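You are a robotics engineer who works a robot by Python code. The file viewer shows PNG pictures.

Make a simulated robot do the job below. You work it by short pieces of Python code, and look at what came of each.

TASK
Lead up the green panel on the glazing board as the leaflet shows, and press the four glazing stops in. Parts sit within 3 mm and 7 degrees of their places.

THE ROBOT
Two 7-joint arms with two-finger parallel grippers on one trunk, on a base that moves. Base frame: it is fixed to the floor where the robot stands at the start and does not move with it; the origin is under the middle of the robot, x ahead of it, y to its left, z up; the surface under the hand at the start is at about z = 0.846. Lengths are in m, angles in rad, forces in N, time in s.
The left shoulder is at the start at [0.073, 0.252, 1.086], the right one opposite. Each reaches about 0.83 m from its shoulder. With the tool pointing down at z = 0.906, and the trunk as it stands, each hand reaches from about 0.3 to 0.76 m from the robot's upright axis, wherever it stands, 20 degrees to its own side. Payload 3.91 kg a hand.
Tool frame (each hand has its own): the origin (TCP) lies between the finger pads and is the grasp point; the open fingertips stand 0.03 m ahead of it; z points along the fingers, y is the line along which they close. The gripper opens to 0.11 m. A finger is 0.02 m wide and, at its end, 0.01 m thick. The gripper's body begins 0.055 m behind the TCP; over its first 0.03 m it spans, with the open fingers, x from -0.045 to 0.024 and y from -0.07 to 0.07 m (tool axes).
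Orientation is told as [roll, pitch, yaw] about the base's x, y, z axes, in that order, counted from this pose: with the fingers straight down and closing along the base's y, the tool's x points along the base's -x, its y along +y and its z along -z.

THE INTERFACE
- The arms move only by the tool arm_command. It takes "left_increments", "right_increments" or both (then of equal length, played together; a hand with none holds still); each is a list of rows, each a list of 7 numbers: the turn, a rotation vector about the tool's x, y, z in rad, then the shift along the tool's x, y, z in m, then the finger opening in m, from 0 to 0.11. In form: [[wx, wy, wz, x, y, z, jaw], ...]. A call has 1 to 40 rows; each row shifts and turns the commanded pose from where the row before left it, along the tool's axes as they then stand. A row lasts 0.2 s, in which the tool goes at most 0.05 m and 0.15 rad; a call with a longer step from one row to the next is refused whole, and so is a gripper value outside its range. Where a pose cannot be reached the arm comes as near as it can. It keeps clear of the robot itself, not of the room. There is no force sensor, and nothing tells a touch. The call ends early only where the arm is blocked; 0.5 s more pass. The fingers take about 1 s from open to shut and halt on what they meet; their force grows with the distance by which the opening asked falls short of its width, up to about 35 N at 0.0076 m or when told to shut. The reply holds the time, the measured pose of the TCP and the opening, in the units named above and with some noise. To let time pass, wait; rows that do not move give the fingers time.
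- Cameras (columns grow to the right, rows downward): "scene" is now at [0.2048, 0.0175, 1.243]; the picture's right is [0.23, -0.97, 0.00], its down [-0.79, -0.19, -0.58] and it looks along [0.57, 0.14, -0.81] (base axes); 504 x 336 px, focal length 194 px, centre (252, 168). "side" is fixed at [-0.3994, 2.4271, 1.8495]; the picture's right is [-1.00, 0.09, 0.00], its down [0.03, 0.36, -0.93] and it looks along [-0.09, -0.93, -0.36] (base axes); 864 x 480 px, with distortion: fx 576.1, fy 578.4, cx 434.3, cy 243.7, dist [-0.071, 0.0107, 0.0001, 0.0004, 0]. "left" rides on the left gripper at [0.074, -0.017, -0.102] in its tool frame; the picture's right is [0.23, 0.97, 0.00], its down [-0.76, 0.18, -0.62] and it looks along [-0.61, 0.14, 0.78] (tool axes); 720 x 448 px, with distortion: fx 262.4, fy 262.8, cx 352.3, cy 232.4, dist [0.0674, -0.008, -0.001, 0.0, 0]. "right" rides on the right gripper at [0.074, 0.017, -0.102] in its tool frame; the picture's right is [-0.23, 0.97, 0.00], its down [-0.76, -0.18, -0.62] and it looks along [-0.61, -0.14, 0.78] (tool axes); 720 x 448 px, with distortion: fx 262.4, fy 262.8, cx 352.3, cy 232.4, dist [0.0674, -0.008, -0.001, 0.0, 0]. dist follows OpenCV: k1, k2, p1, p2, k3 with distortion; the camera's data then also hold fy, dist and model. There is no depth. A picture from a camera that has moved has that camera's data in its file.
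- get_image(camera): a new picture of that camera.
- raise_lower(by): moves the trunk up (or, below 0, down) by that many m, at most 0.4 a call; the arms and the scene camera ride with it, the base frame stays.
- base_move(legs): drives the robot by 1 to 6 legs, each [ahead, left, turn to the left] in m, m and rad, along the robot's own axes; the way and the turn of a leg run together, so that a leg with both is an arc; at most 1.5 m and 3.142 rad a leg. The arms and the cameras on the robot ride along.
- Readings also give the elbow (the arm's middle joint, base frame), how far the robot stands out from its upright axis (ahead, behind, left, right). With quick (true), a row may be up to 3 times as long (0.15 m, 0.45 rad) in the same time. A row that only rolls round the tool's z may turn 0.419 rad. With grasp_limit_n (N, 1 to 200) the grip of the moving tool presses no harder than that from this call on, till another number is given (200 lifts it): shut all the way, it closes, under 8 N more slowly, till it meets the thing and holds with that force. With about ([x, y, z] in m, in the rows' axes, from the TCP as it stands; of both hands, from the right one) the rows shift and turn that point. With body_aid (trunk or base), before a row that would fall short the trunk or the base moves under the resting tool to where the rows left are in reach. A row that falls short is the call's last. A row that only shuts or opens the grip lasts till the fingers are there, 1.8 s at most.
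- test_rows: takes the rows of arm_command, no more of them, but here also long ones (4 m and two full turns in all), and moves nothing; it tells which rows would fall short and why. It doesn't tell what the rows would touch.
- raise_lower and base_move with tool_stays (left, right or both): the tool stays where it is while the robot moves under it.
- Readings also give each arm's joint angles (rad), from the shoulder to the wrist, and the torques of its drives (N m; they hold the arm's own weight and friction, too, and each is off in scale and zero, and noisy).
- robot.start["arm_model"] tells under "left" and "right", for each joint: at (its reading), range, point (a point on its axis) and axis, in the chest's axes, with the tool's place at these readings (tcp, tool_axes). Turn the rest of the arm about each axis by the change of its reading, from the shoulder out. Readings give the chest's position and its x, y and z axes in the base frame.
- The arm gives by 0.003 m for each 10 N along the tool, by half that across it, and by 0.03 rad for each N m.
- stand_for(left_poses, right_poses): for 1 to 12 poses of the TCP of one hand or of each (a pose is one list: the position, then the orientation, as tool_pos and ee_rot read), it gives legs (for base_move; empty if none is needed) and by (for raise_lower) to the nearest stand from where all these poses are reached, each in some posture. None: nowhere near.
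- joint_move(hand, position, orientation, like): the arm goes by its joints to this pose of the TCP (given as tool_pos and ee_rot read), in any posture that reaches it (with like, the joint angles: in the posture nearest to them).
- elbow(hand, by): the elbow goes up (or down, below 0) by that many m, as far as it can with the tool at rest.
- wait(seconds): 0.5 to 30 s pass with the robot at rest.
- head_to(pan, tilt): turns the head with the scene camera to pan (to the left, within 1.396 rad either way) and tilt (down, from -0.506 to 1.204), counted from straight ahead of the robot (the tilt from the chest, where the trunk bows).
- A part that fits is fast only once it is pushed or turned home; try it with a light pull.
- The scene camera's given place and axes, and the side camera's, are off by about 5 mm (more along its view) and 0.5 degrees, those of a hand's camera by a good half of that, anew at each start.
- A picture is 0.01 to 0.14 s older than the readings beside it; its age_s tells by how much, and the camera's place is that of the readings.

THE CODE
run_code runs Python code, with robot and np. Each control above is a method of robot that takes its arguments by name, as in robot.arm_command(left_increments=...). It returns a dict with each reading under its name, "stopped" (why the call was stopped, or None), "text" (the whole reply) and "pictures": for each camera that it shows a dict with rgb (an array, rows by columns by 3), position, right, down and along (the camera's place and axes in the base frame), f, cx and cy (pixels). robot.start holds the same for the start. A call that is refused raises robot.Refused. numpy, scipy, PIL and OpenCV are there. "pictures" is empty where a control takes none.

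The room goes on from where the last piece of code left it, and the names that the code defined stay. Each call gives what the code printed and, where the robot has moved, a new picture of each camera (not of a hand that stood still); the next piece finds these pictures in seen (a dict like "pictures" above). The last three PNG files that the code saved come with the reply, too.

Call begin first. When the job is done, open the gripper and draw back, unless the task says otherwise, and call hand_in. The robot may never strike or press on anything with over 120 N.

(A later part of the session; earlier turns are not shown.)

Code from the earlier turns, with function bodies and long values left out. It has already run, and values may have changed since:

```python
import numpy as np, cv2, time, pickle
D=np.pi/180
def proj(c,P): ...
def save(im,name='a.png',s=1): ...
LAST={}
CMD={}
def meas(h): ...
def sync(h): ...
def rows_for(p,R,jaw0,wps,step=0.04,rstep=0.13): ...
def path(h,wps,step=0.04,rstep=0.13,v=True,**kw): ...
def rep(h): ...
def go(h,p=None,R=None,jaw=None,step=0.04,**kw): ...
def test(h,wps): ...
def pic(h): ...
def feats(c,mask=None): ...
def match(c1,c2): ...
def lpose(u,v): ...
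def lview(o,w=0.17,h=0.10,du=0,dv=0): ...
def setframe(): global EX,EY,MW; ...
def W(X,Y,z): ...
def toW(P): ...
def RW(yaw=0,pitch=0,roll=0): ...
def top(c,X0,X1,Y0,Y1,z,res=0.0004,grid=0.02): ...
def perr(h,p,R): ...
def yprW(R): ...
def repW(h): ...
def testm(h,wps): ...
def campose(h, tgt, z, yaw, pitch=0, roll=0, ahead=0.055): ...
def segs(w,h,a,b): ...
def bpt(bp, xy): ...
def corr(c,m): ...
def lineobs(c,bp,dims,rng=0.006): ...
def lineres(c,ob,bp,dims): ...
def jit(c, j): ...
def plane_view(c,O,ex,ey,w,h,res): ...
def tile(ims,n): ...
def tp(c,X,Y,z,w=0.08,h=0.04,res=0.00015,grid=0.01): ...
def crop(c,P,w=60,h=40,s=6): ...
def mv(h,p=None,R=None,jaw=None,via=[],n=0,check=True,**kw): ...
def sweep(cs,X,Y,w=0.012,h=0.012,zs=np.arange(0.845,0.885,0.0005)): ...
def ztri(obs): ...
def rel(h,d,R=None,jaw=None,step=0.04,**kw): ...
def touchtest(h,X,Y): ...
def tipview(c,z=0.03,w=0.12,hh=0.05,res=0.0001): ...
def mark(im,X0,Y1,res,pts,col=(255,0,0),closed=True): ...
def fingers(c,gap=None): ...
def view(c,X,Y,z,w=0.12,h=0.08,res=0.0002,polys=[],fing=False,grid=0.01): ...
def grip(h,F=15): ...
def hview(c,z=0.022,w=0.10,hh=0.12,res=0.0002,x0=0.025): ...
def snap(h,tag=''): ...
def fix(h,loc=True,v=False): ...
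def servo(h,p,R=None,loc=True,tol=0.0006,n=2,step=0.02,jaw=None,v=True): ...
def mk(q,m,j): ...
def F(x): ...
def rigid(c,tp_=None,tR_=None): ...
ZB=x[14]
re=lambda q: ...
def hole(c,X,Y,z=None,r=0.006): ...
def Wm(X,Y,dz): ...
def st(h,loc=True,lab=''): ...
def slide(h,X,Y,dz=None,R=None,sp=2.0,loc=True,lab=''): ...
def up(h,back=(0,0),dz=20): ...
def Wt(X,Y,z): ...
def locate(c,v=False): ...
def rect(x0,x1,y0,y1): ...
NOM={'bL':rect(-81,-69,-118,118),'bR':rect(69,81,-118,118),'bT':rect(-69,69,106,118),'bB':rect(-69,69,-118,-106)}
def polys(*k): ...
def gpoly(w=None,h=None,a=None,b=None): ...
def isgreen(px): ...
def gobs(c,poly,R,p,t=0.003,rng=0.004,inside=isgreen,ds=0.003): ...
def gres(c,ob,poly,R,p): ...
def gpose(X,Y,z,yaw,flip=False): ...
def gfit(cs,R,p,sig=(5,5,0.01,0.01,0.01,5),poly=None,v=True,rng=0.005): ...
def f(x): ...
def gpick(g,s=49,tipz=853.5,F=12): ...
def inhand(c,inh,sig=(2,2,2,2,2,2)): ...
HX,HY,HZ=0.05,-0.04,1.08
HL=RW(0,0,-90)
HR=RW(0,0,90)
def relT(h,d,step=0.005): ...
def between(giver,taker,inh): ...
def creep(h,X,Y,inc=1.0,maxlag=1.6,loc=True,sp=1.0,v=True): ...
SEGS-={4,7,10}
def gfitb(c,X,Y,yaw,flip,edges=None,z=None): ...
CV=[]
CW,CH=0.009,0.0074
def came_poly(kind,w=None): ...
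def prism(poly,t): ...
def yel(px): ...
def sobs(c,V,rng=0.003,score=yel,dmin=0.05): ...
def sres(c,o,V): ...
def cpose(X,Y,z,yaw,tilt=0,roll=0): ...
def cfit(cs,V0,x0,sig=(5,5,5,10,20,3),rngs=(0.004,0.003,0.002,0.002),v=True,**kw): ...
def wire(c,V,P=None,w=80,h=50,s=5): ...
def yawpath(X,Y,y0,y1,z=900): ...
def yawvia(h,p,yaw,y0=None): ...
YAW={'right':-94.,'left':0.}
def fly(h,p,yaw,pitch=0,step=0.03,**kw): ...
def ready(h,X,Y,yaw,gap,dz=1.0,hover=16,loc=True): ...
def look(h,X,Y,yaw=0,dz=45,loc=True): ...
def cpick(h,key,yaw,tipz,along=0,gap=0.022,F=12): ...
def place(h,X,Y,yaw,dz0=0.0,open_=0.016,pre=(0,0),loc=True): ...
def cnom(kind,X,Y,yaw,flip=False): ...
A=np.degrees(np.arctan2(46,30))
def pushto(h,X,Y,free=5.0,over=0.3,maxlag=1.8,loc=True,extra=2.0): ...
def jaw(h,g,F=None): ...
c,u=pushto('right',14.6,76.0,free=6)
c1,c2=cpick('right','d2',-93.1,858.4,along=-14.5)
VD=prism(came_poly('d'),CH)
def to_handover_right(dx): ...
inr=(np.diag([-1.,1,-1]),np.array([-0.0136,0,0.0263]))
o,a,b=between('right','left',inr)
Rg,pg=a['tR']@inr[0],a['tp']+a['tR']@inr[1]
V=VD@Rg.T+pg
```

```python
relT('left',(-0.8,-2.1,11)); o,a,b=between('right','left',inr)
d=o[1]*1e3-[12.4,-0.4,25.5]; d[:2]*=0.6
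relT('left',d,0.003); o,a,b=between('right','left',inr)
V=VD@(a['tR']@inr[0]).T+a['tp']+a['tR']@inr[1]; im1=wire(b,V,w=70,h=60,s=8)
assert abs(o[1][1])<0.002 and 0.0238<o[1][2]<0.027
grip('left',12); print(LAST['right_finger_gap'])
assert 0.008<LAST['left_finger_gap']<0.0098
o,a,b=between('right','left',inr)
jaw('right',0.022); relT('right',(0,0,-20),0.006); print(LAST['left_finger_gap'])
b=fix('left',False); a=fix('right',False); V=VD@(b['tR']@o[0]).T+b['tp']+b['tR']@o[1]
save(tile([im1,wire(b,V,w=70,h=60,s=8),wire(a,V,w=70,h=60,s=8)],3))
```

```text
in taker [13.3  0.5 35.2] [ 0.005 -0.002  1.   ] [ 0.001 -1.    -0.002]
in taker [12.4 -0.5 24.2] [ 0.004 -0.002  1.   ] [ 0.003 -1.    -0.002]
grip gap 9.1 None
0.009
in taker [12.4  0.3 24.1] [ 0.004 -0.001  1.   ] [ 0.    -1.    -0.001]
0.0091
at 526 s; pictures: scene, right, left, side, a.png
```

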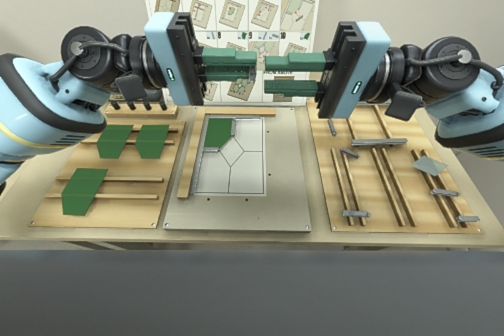

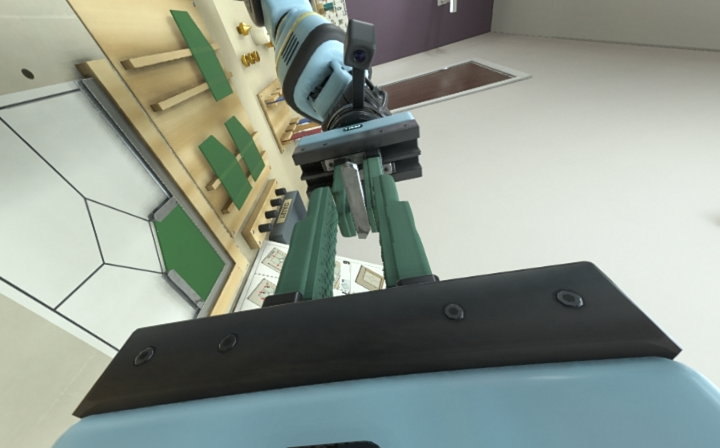

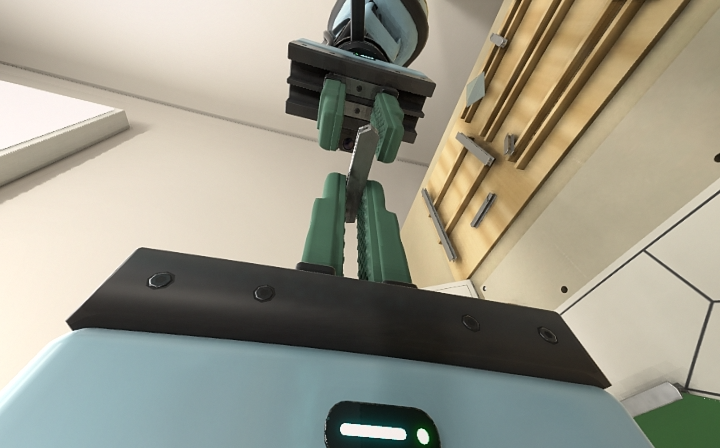

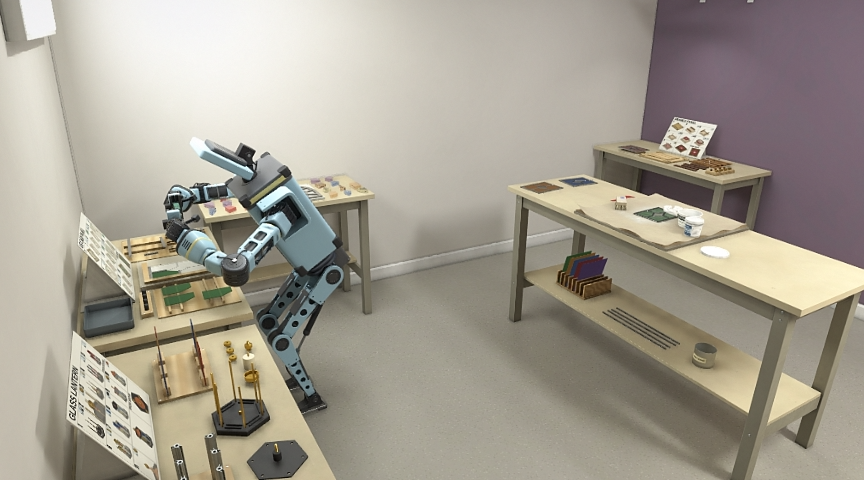

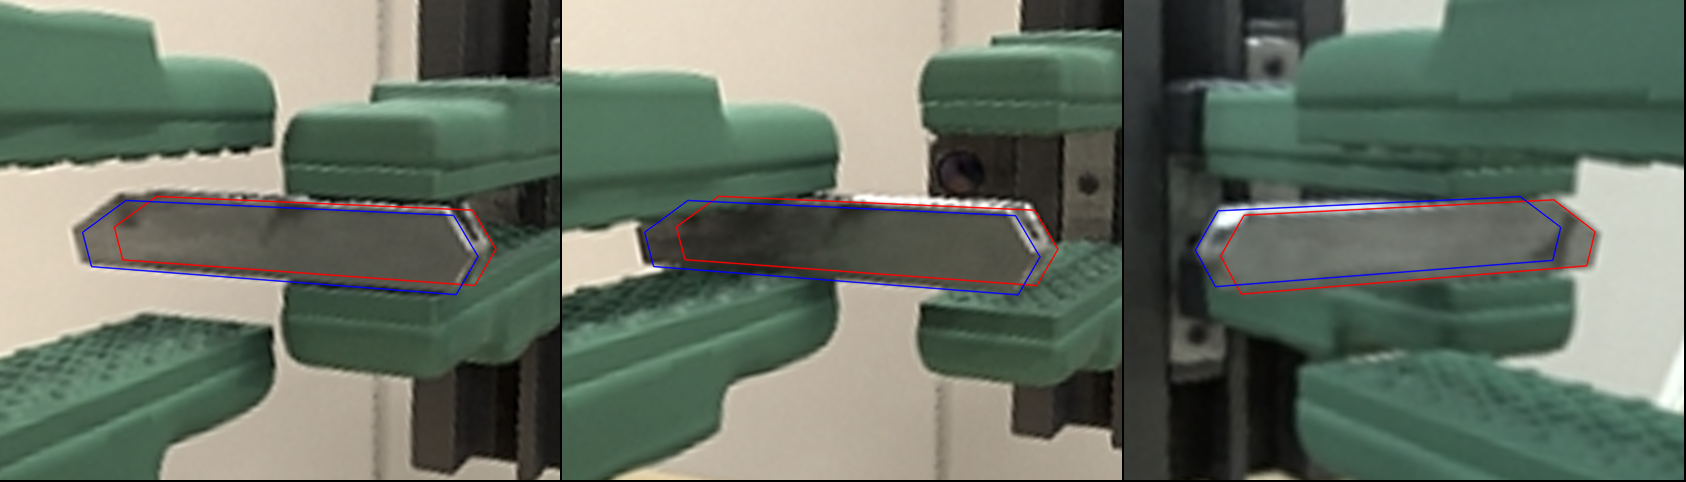

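```python
def right_from_handover():
    mv('right',W(0.30,-0.04,1.0),RW(0),via=[(W(0.16,HY,HZ),HR),(W(0.24,HY,1.05),RW(0,0,40))]); YAW['right']=0.
right_from_handover()
mv('left',Wm(-10,0,70),RW(0),via=[(W(-0.01,HY+0.02,1.03),RW(0,0,-45))],step=0.025,rstep=0.1); YAW['left']=0.
uT=np.array([np.cos(A*D),np.sin(A*D)]); nT=np.array([uT[1],-uT[0]])
q=np.array([-15,23])+22*nT+11.9*uT; print(q)
c=place('left',q[0],q[1],A-90)
c2=look('left',0,35,A-90,40)
off=lambda k,d:(NOM[k]+d)*1e-3
save(tile([view(k,-0.005,0.02,ZB+0.0074,0.08,0.08,0.000125,polys('vT','hL','dTL')+[off('dTL',22*nT)]) for k in (c,c2)],2))
```

```text
[ 9.928  20.9497]
place left tip (9.4 21.0 -0.1) lag (-0.5 0.1 0.2) ypr [-33.4   0.1   0.3] gap 9.1
at 540 s; pictures: scene, right, left, side, a.png
```

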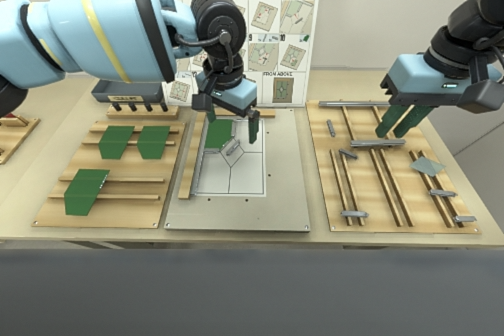

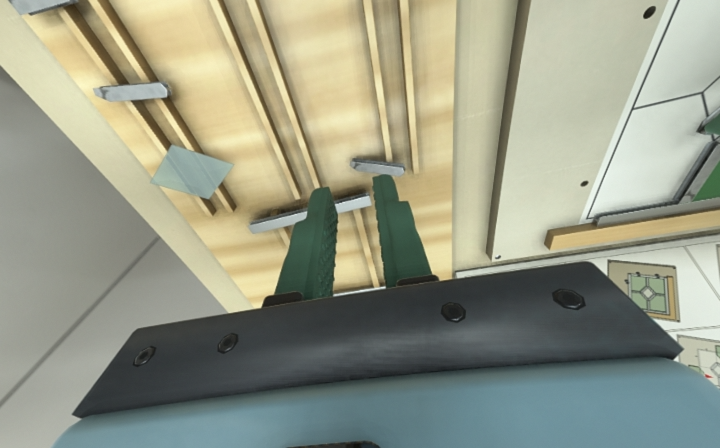

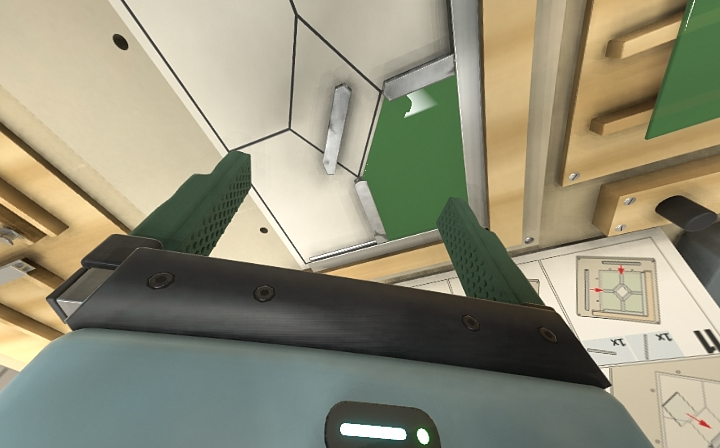

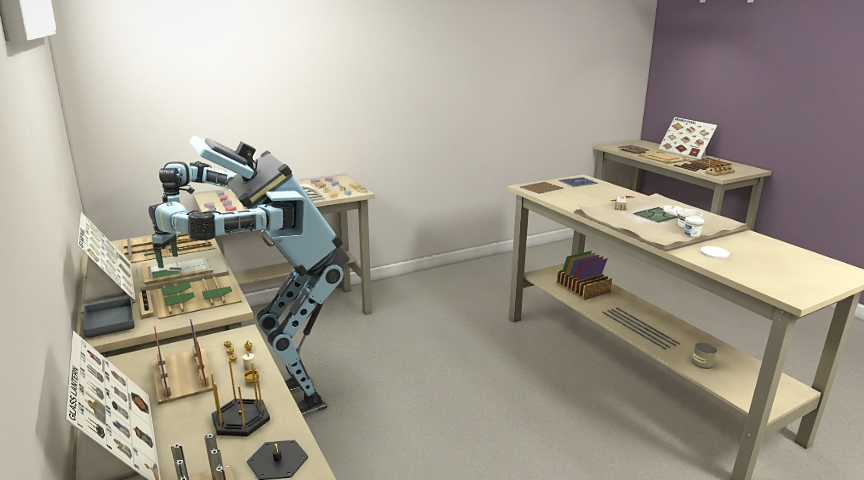

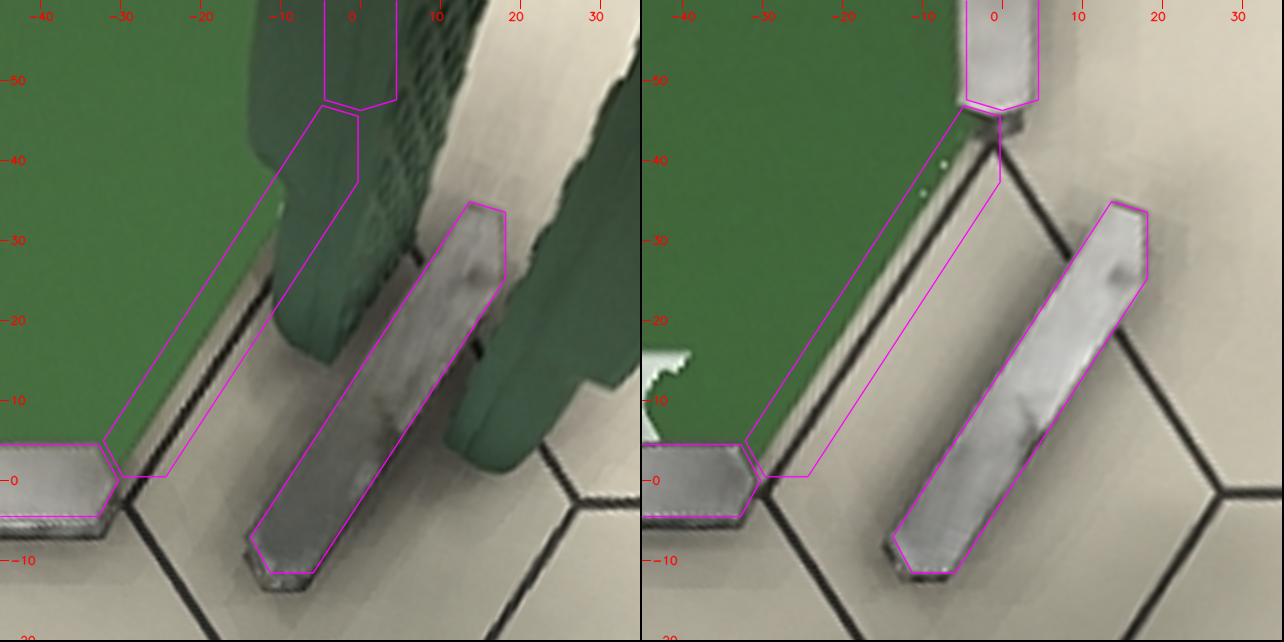

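```python
cen=np.array([-15,23.])
q0=cen+42*nT-2*uT; q1=cen+14.6*nT-2*uT
ready('left',*q0,A,0.018,dz=1.0)
c,u=pushto('left',*q1,free=6,over=0.2)
up('left',-4*u,22)
c2=look('left',-15,65,0,40)
save(view(c2,-0.02,0.025,ZB+0.0074,0.09,0.08,0.000125,polys('vT','hL','dTL')))
```

```text
ready left tip (19.0 -1.5 1.1) lag (-0.1 0.1 0.1) ypr [56.8 -0.   0.1] gap 17.8
push (2.1,9.7,1.6) lag0 1.0 5.6/-0.2 5.5/0.7 3.8/0.0 3.6/0.8 2.3/0.5 0.7/-0.1 0.1/0.2 0.0/0.7 end (-3.6,13.7,1.5)
at 565 s; pictures: scene, left, side, a.png
```

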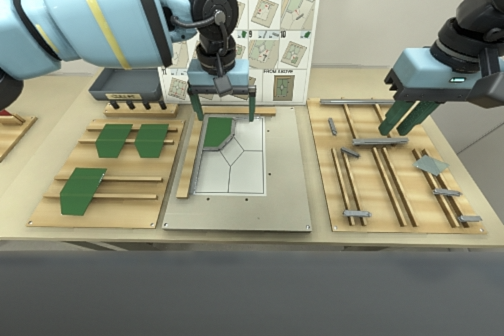

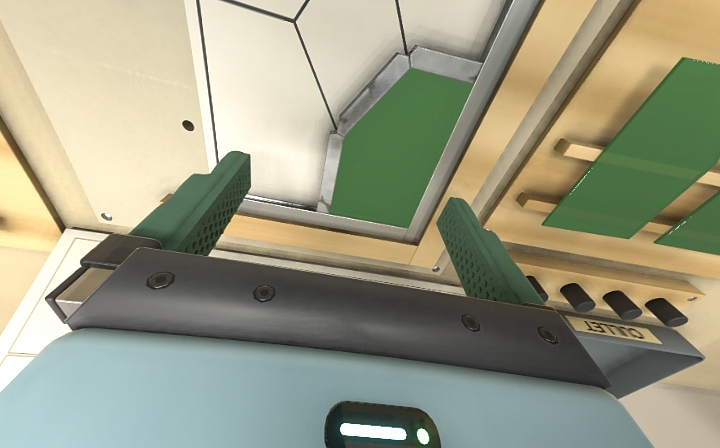

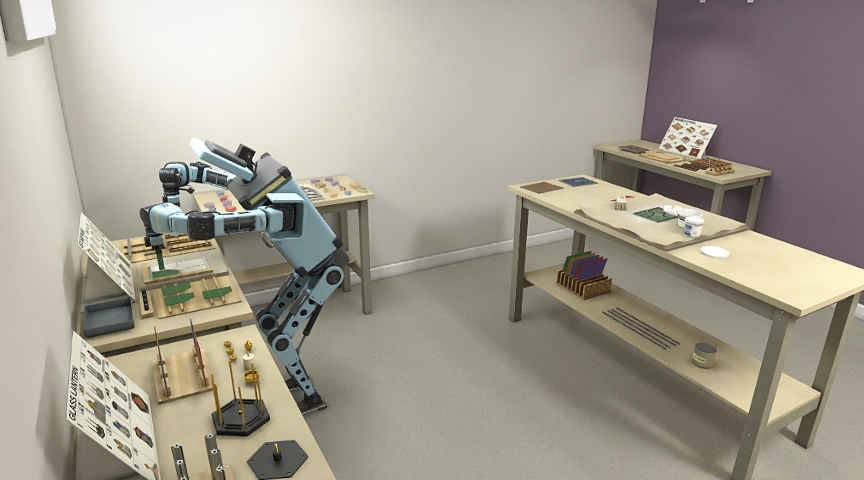

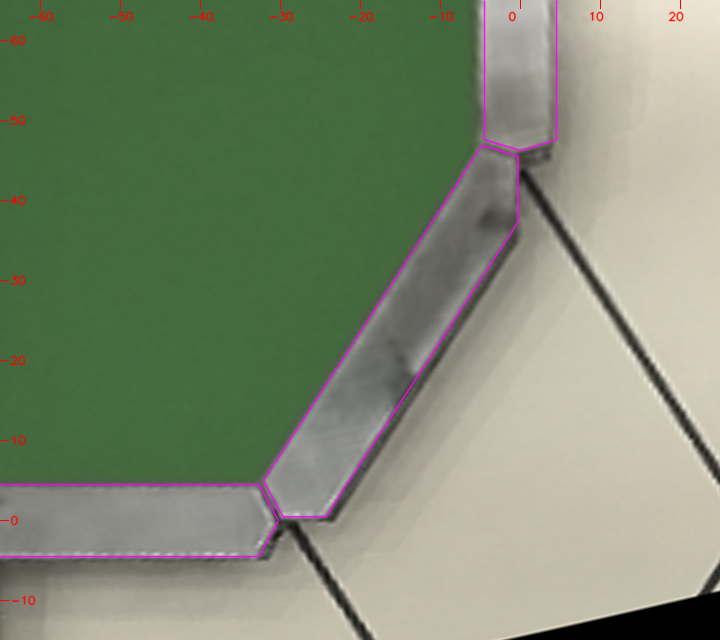

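```python
fly('left',W(-0.28,-0.04,1.0),0)
DP=np.array([(0.0432,0),(0,0.0282),(-0.0432,0),(0,-0.0282)]); VDI=prism(DP,0.003)
x0=np.array([459,-36,860,0,0,0.]); p=cpose(*x0)[1]
cs=[c for c in CV if np.linalg.norm(c['position']-p)<0.28 and 0<proj(c,p)[1]<230 and 0<proj(c,p)[0]<720]
xd=cfit(cs,VDI,x0,sig=(3,3,2,3,.01,.01))
yw=xd[3]-A; sd=np.array([np.cos((yw+90)*D),np.sin((yw+90)*D)]); print(yw,sd)
fly('right',Wt(xd[0],xd[1],890),yw); jaw('right',0.06)
c=servo('right',Wt(xd[0],xd[1],872),RW(yw),loc=False,n=1)
xd=cfit([c],VDI,xd,sig=(1.5,1.5,0.01,0.5,0.01,0.01),rngs=(0.003,0.002))
R,p=cpose(*xd)
save(view(c,xd[0]*1e-3,xd[1]*1e-3,0.861,0.12,0.1,0.00016,[toW(VDI@R.T+p)[:4,:2]],fing=True))
```

```text
[460.4 -34.4 859.4  -0.1   0.    0. ] [102, 69, 67, 90] rms 0.31 mean -0.08
-56.96375774654621 [0.8383 0.5452]
right servo [460.2 -34.1 902.7] [-57.   -0.2   0.1] err [-0.2  0.3  0.7] it 1 gap 60.4
[459.6 -32.9 859.4  -0.3   0.    0. ] [102] rms 0.19 mean 0.00
at 571 s; pictures: scene, right, left, side, a.png
```

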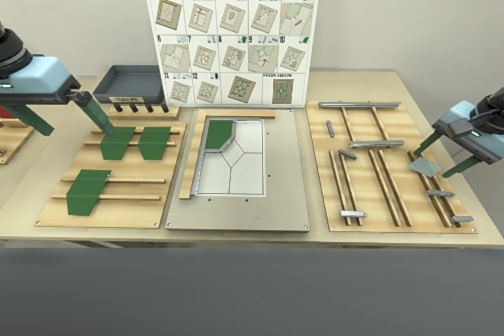

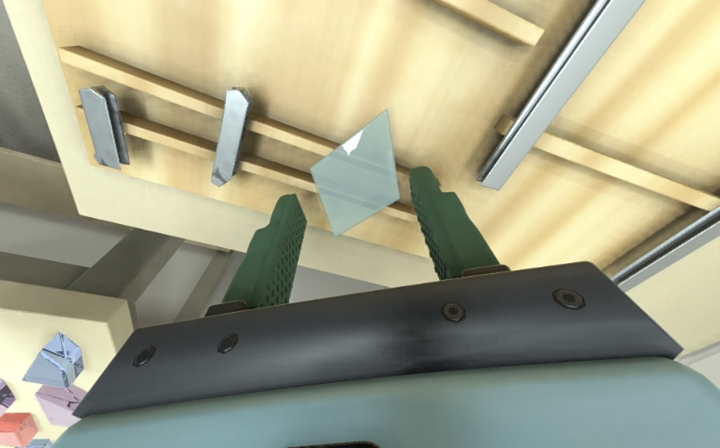

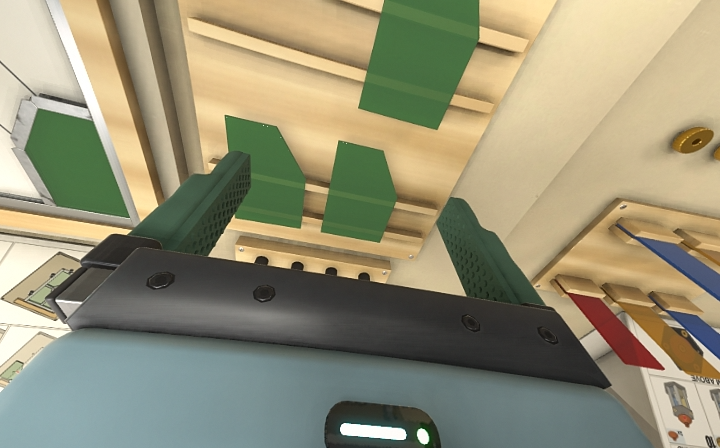

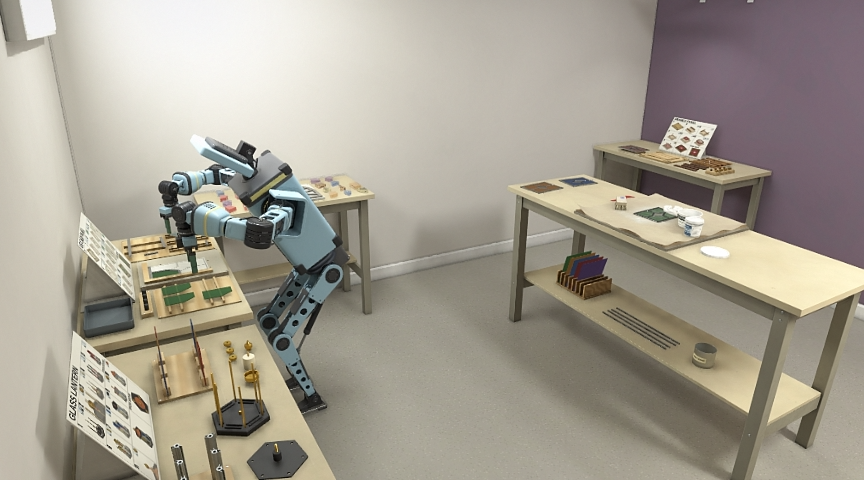

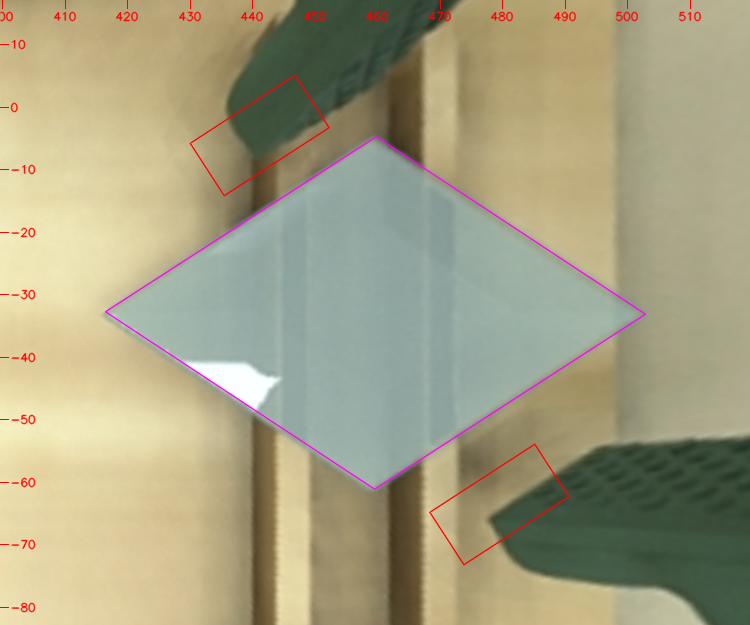

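```python
CMD['right']=(c['tp'],CMD['right'][1]); go('right',Wt(xd[0],xd[1]-0.5,857.4),RW(xd[3]-A),step=0.004,v=False); fix('right',False,True)
grip('right',10); c1=fix('right',False,True)
xd1=cfit([c1],VDI,xd,sig=(1.5,1.5,0.01,2,0.01,0.01),rngs=(0.003,0.002)); R,p=cpose(*xd1); ind=(c1['tR'].T@R,c1['tR'].T@(p-c1['tp'])); print(ind[1]*1e3)
rel('right',(0,0,8),step=0.003); c2=fix('right',False,True)
R,p=c2['tR']@ind[0],c2['tp']+c2['tR']@ind[1]; xg=xd1.copy(); xg[:3]=toW(p)*1e3; print(xg)
xd2=cfit([c2],VDI,xg,sig=(1.5,1.5,1.5,2,3,3),rngs=(0.003,0.002))
save(wire(c2,VDI@R.T+p,w=110,h=90,s=6))
```

```text
right true [460.7 -35.1 887.7] [-57.   -0.1  -0. ] err [ 1.1 -1.7  0.3] gap 60.4
grip gap 47.2 None
right true [460.5 -35.  887.7] [-56.9  -0.2  -0. ] err [ 0.9 -1.6  0.3] gap 47.2
[460.8 -35.2 859.4  -0.6   0.   -0. ] [81] rms 0.17 mean -0.05
[-0.0197 -0.3147 28.2706]
right true [459.2 -33.2 895.2] [-57.   -0.2   0. ] err [-0.4  0.2 -0.2] gap 47.2
[459.4552 -33.3854 866.937   -0.5955   0.0023  -0.0001]
[459.2 -33.5 867.4  -0.5   0.5  -1.3] [80] rms 0.11 mean -0.01
at 575 s; pictures: scene, right, side, a.png
```

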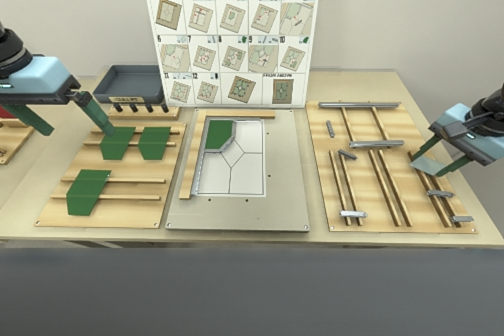

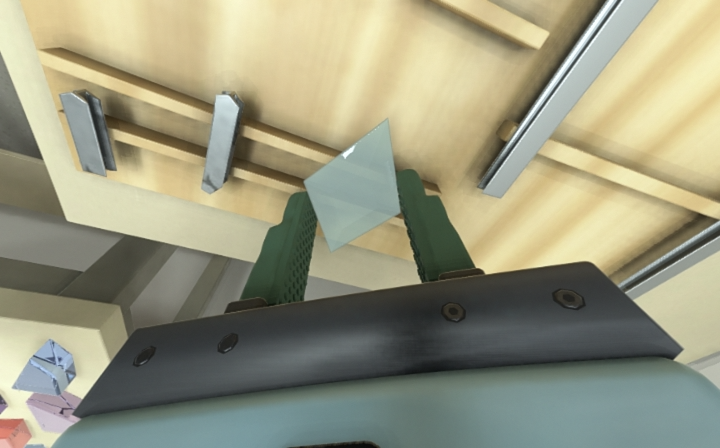

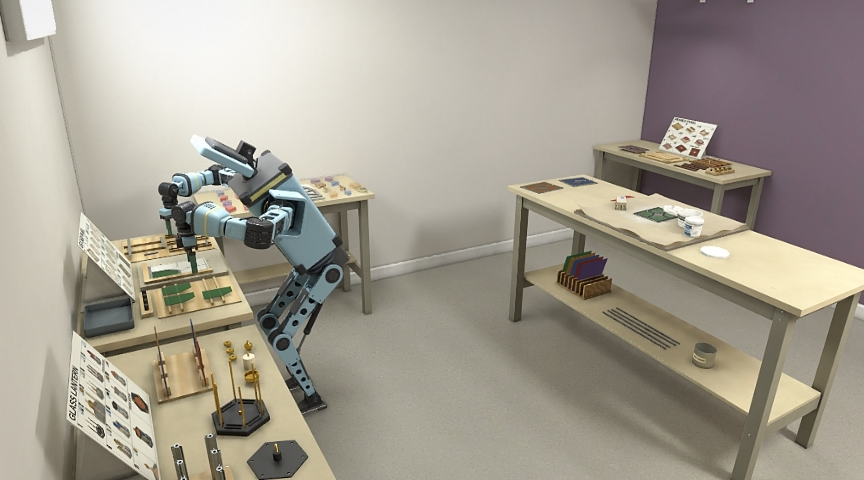

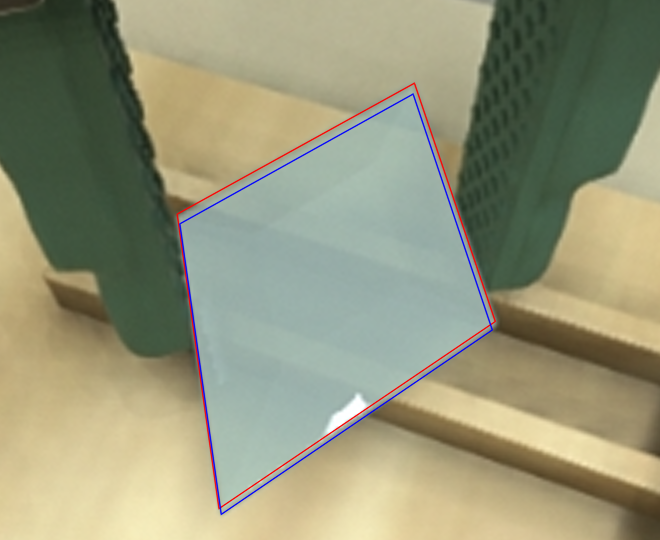

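```python
rel('right',(0,0,25),step=0.008)
fly('right',Wm(150,-20,40),-146.5,step=0.02)
q=9*nT; SEGS-={8,9,11,6,5}; SEGS|={5,6}
c=place('right',q[0],q[1],-146.5,open_=0.055)
c2=look('right',5,-25,-180,40)
NOM['dia']=DP[:,::-1]*1e3
save(tile([view(k,0.0,0.0,ZB+0.003,0.09,0.11,0.00015,polys('dia')+[off('dia',9*nT)]) for k in (c,c2)],2))
```

```text
place right tip (7.2 -4.0 -0.3) lag (-0.3 0.9 -0.0) ypr [-146.7   -0.1    0. ] gap 47.2
at 588 s; pictures: scene, right, side, a.png
```

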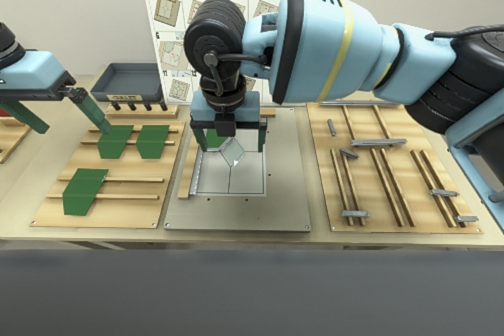

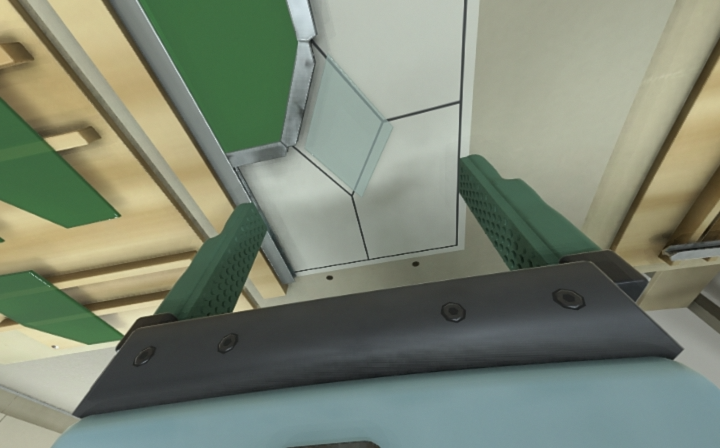

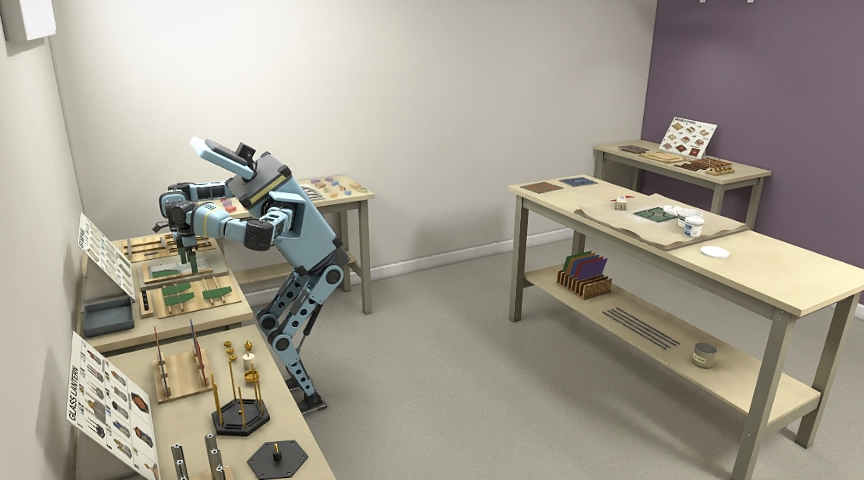

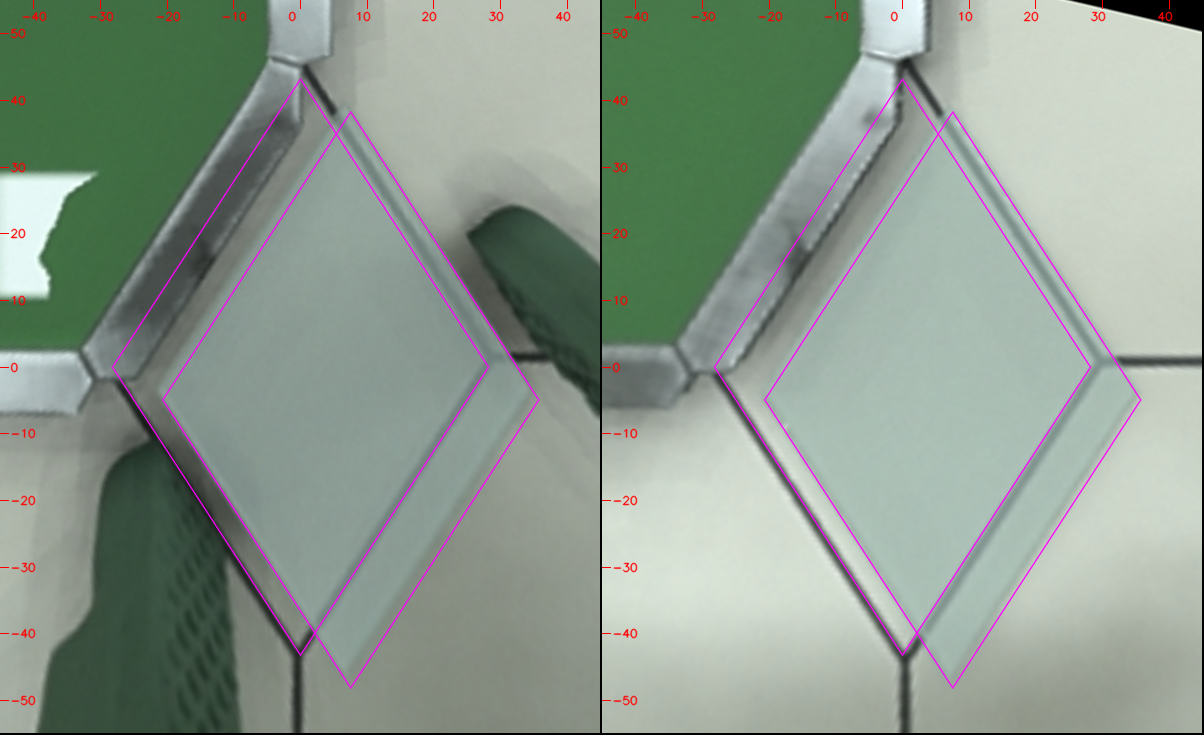

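```python
q0=(9+23.6+10+4)*nT+2.2*uT; q1=33.6*nT+1.2*uT
ready('right',*q0,A-180,0.007,dz=0.6)
c,u=pushto('right',*q1,free=5,over=0.2)
up('right',-4*u,22)
c2=look('right',5,-25,-180,40)
save(tile([view(k,0.0,0.0,ZB+0.0035,0.09,0.11,0.00015,polys('dia')) for k in (c,c2)],2))
```

```text
ready right tip (40.4 -23.9 1.6) lag (0.2 -0.3 1.0) ypr [-123.    -0.2   -0.2] gap 7.7
push (33.7,-19.8,0.3) lag0 0.5 4.7/0.2 3.3/-0.2 1.9/-0.6 1.0/-0.5 -0.6/-1.1 end (28.4,-16.8,1.2)
at 608 s; pictures: scene, side, a.png
```

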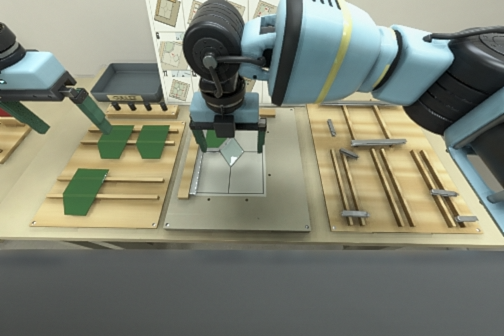

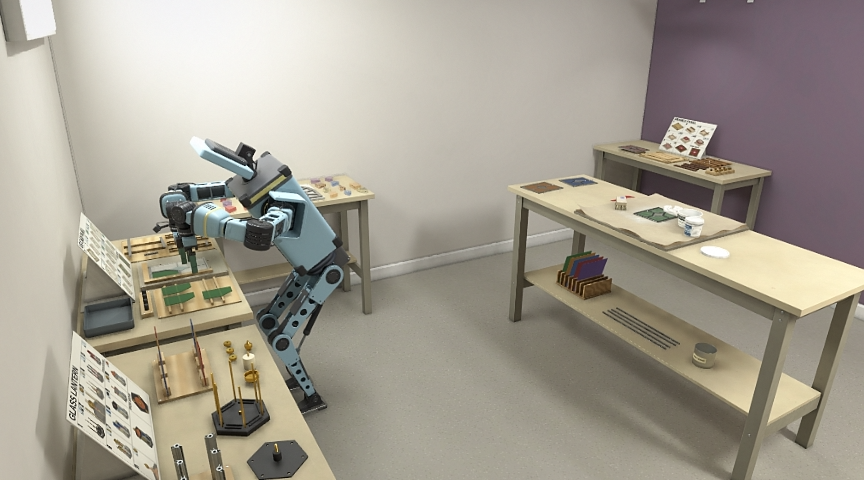

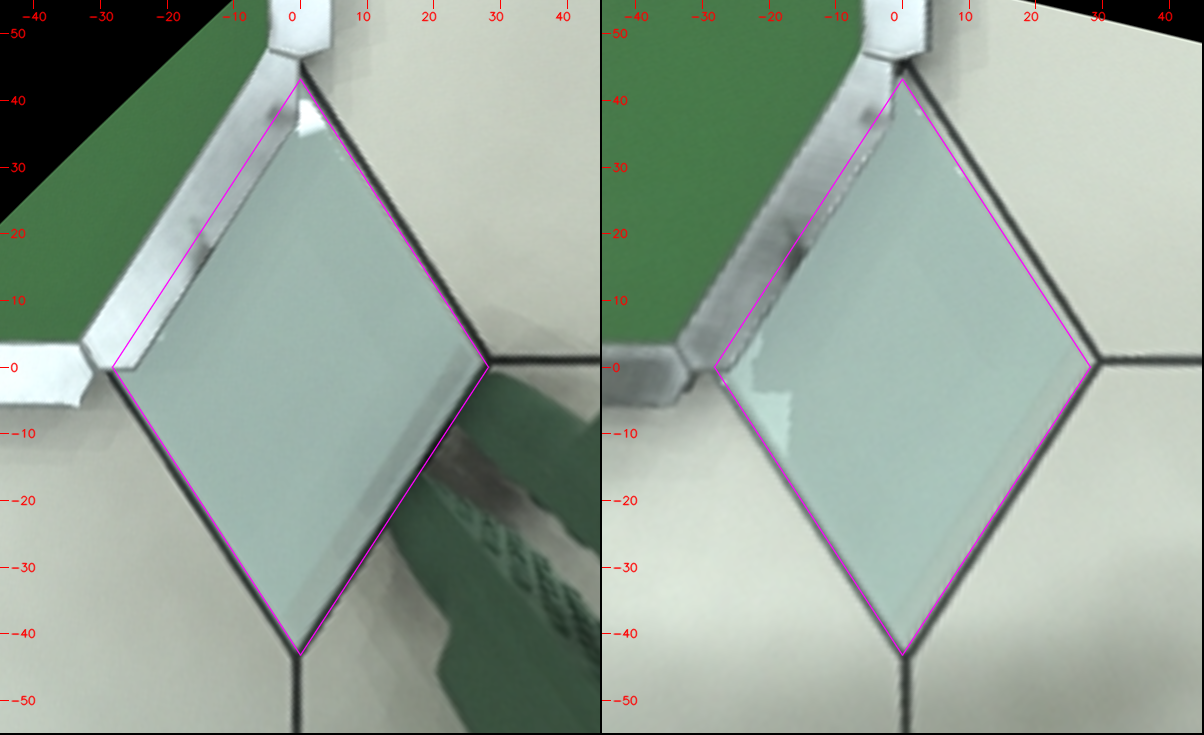

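```python
c3=look('right',-10,45,0,30)
def enh(im):
    g=im.astype(float); s=(g[...,1]-g[...,0])/(g.sum(2)+20); lo,hi=np.percentile(s,[5,80]); return np.dstack([np.clip((s-lo)/(hi-lo),0,1)*255]*3).astype(np.uint8)
a=view(c3,0.0,0.0,ZB+0.003,0.08,0.10,0.000125); b=view(c2,0.0,0.0,ZB+0.003,0.08,0.10,0.000125)
for im in (a,b):
    for p in NOM['dia']: cv2.drawMarker(im,(int((p[0]+40)*8),int((50-p[1])*8)),(255,0,255),cv2.MARKER_CROSS,14,1)
save(tile([a,b],2))
```

```text
at 613 s; pictures: scene, right, side, a.png
```

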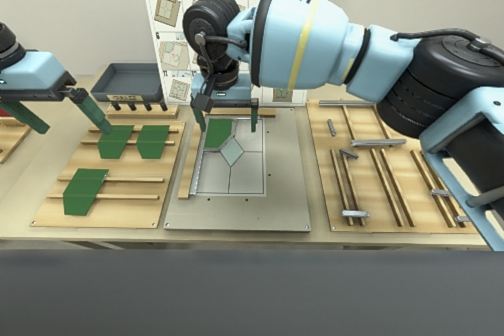

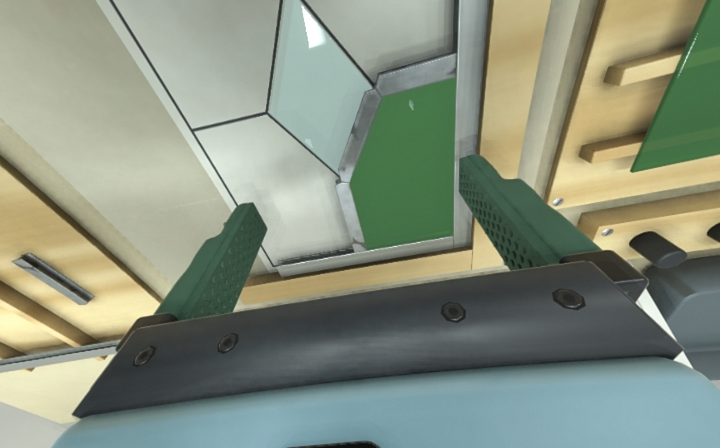

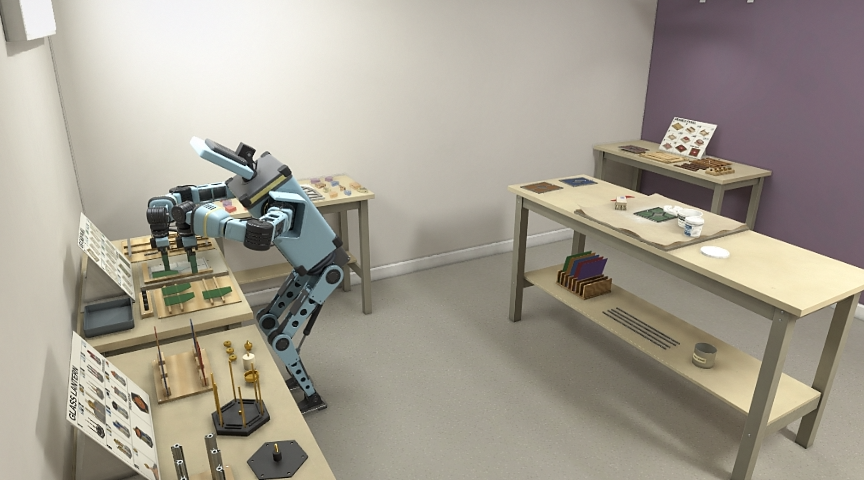

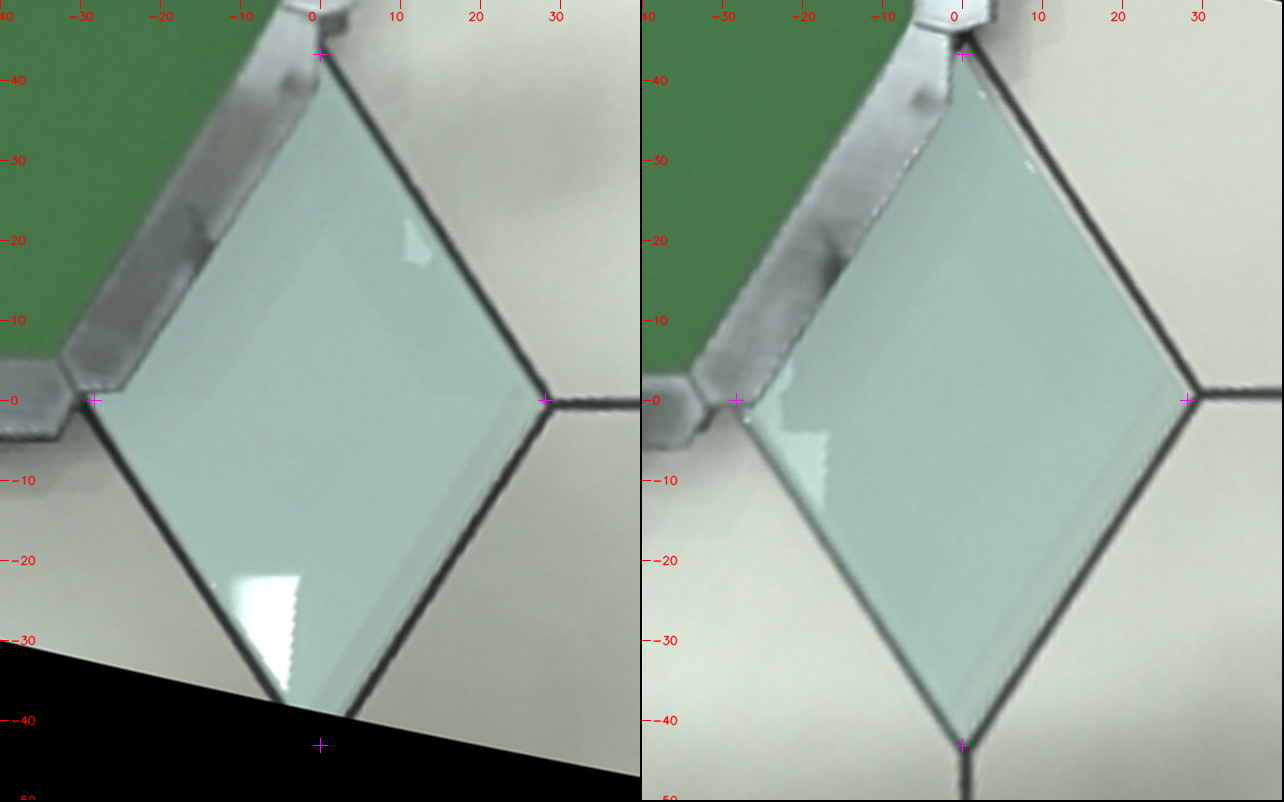

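```python
fly('right',Wt(380,-70,915),-90)
c1,c2=cpick('right','d3',-96.7,857.8,along=-14.5)
```

```text
right servo [ 444.4 -102.5  904.8] [-96.9   0.1  -0.1] err [0.  0.2 0.2] it 1 gap 22.8
[ 458.7 -104.9  862.6   -6.9    0.    -0. ] [62] rms 0.27 mean 0.44
right true [ 445.5 -101.6  887.7] [-96.9   0.1  -0. ] err [ 1.2  1.6 -0.1] gap 22.8
grip gap 9.2 None
right true [ 445.2 -102.   888. ] [-96.8   0.1   0.1] err [0.9 1.2 0.2] gap 9.2
top face at tool z 21.6
at 629 s; pictures: scene, right, side, a.png
```

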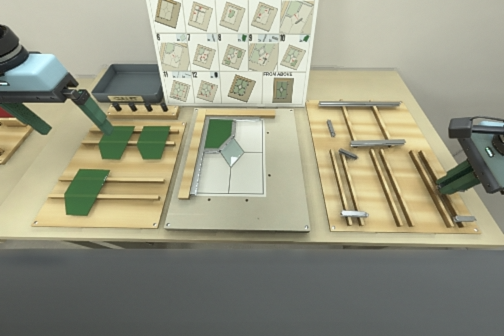

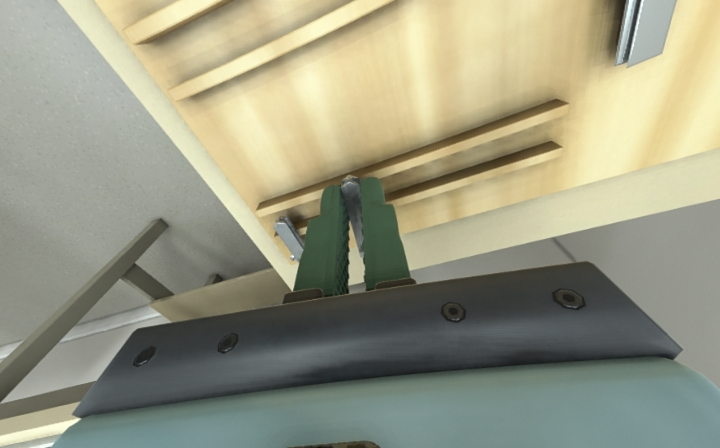

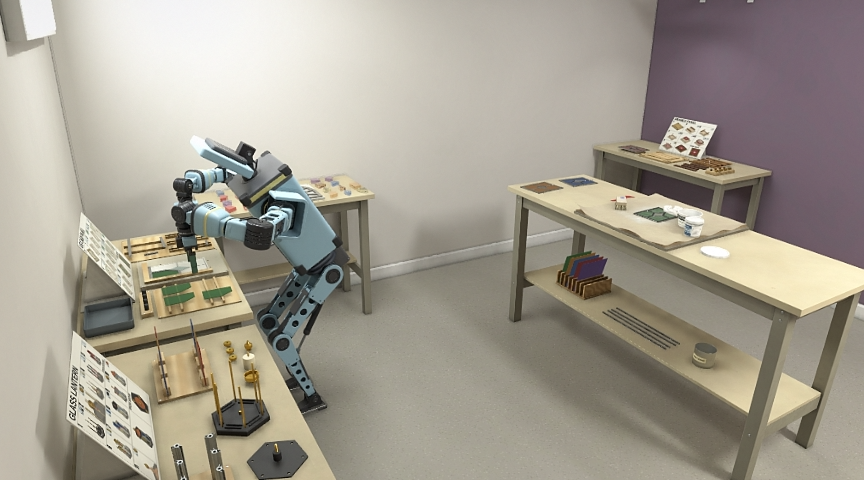

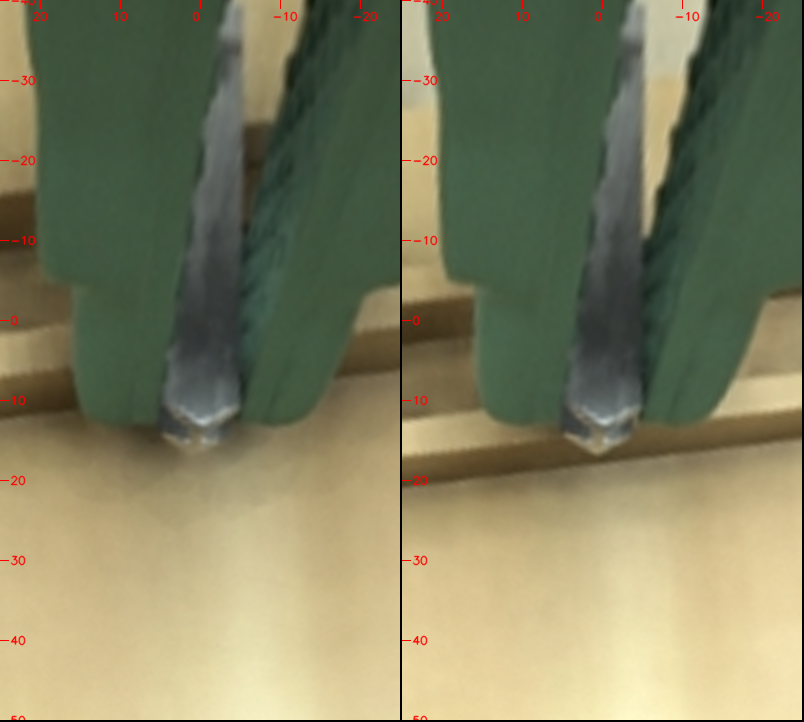

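```python
rel('right',(0,0,25),step=0.015)
to_handover_right(0.0263)
jaw('left',0.022)
mv('left',W(HX-0.0258-0.02,HY+0.026,HZ),HL,via=[(W(-0.16,HY+0.026,1.06),RW(0,0,-45)),(W(-0.07,HY+0.026,HZ),HL)],step=0.025)
inr=(np.diag([-1.,1,-1]),np.array([-0.0139,0,0.0261]))
o,a,b=between('right','left',inr); T=np.array([12.4,0,25.6])
d=o[1]*1e3-T; d[2]-=9; relT('left',d); o,a,b=between('right','left',inr)
d=o[1]*1e3-T; d[:2]*=0.6; relT('left',d,0.003); o,a,b=between('right','left',inr)
V=VD@(a['tR']@inr[0]).T+a['tp']+a['tR']@inr[1]; im1=wire(b,V,w=70,h=60,s=8); save(im1)
assert abs(o[1][1])<0.002 and 0.0235<o[1][2]<0.027 and o[1][0]>0.009
grip('left',12); print(LAST['right_finger_gap'])
assert 0.008<LAST['left_finger_gap']<0.0098
o,a,b=between('right','left',inr)
jaw('right',0.022); relT('right',(0,0,-20),0.006); print(LAST['left_finger_gap'])
b=fix('left',False); a=fix('right',False); V=VD@(b['tR']@o[0]).T+b['tp']+b['tR']@o[1]
save(tile([im1,wire(b,V,w=70,h=60,s=8),wire(a,V,w=70,h=60,s=8)],3))
```

```text
in taker [10.5 -1.2 46.3] [0.005 0.003 1.   ] [ 0.011 -1.     0.003]
in taker [12.9 -0.6 35.2] [0.004 0.002 1.   ] [ 0.013 -1.     0.002]
in taker [12.2  0.6 26.1] [0.005 0.003 1.   ] [ 0.012 -1.     0.003]
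grip gap 9.1 None
0.0093
in taker [12.4  0.1 26.1] [0.005 0.001 1.   ] [ 0.011 -1.     0.001]
0.0091
at 653 s; pictures: scene, right, left, side, a.png
```

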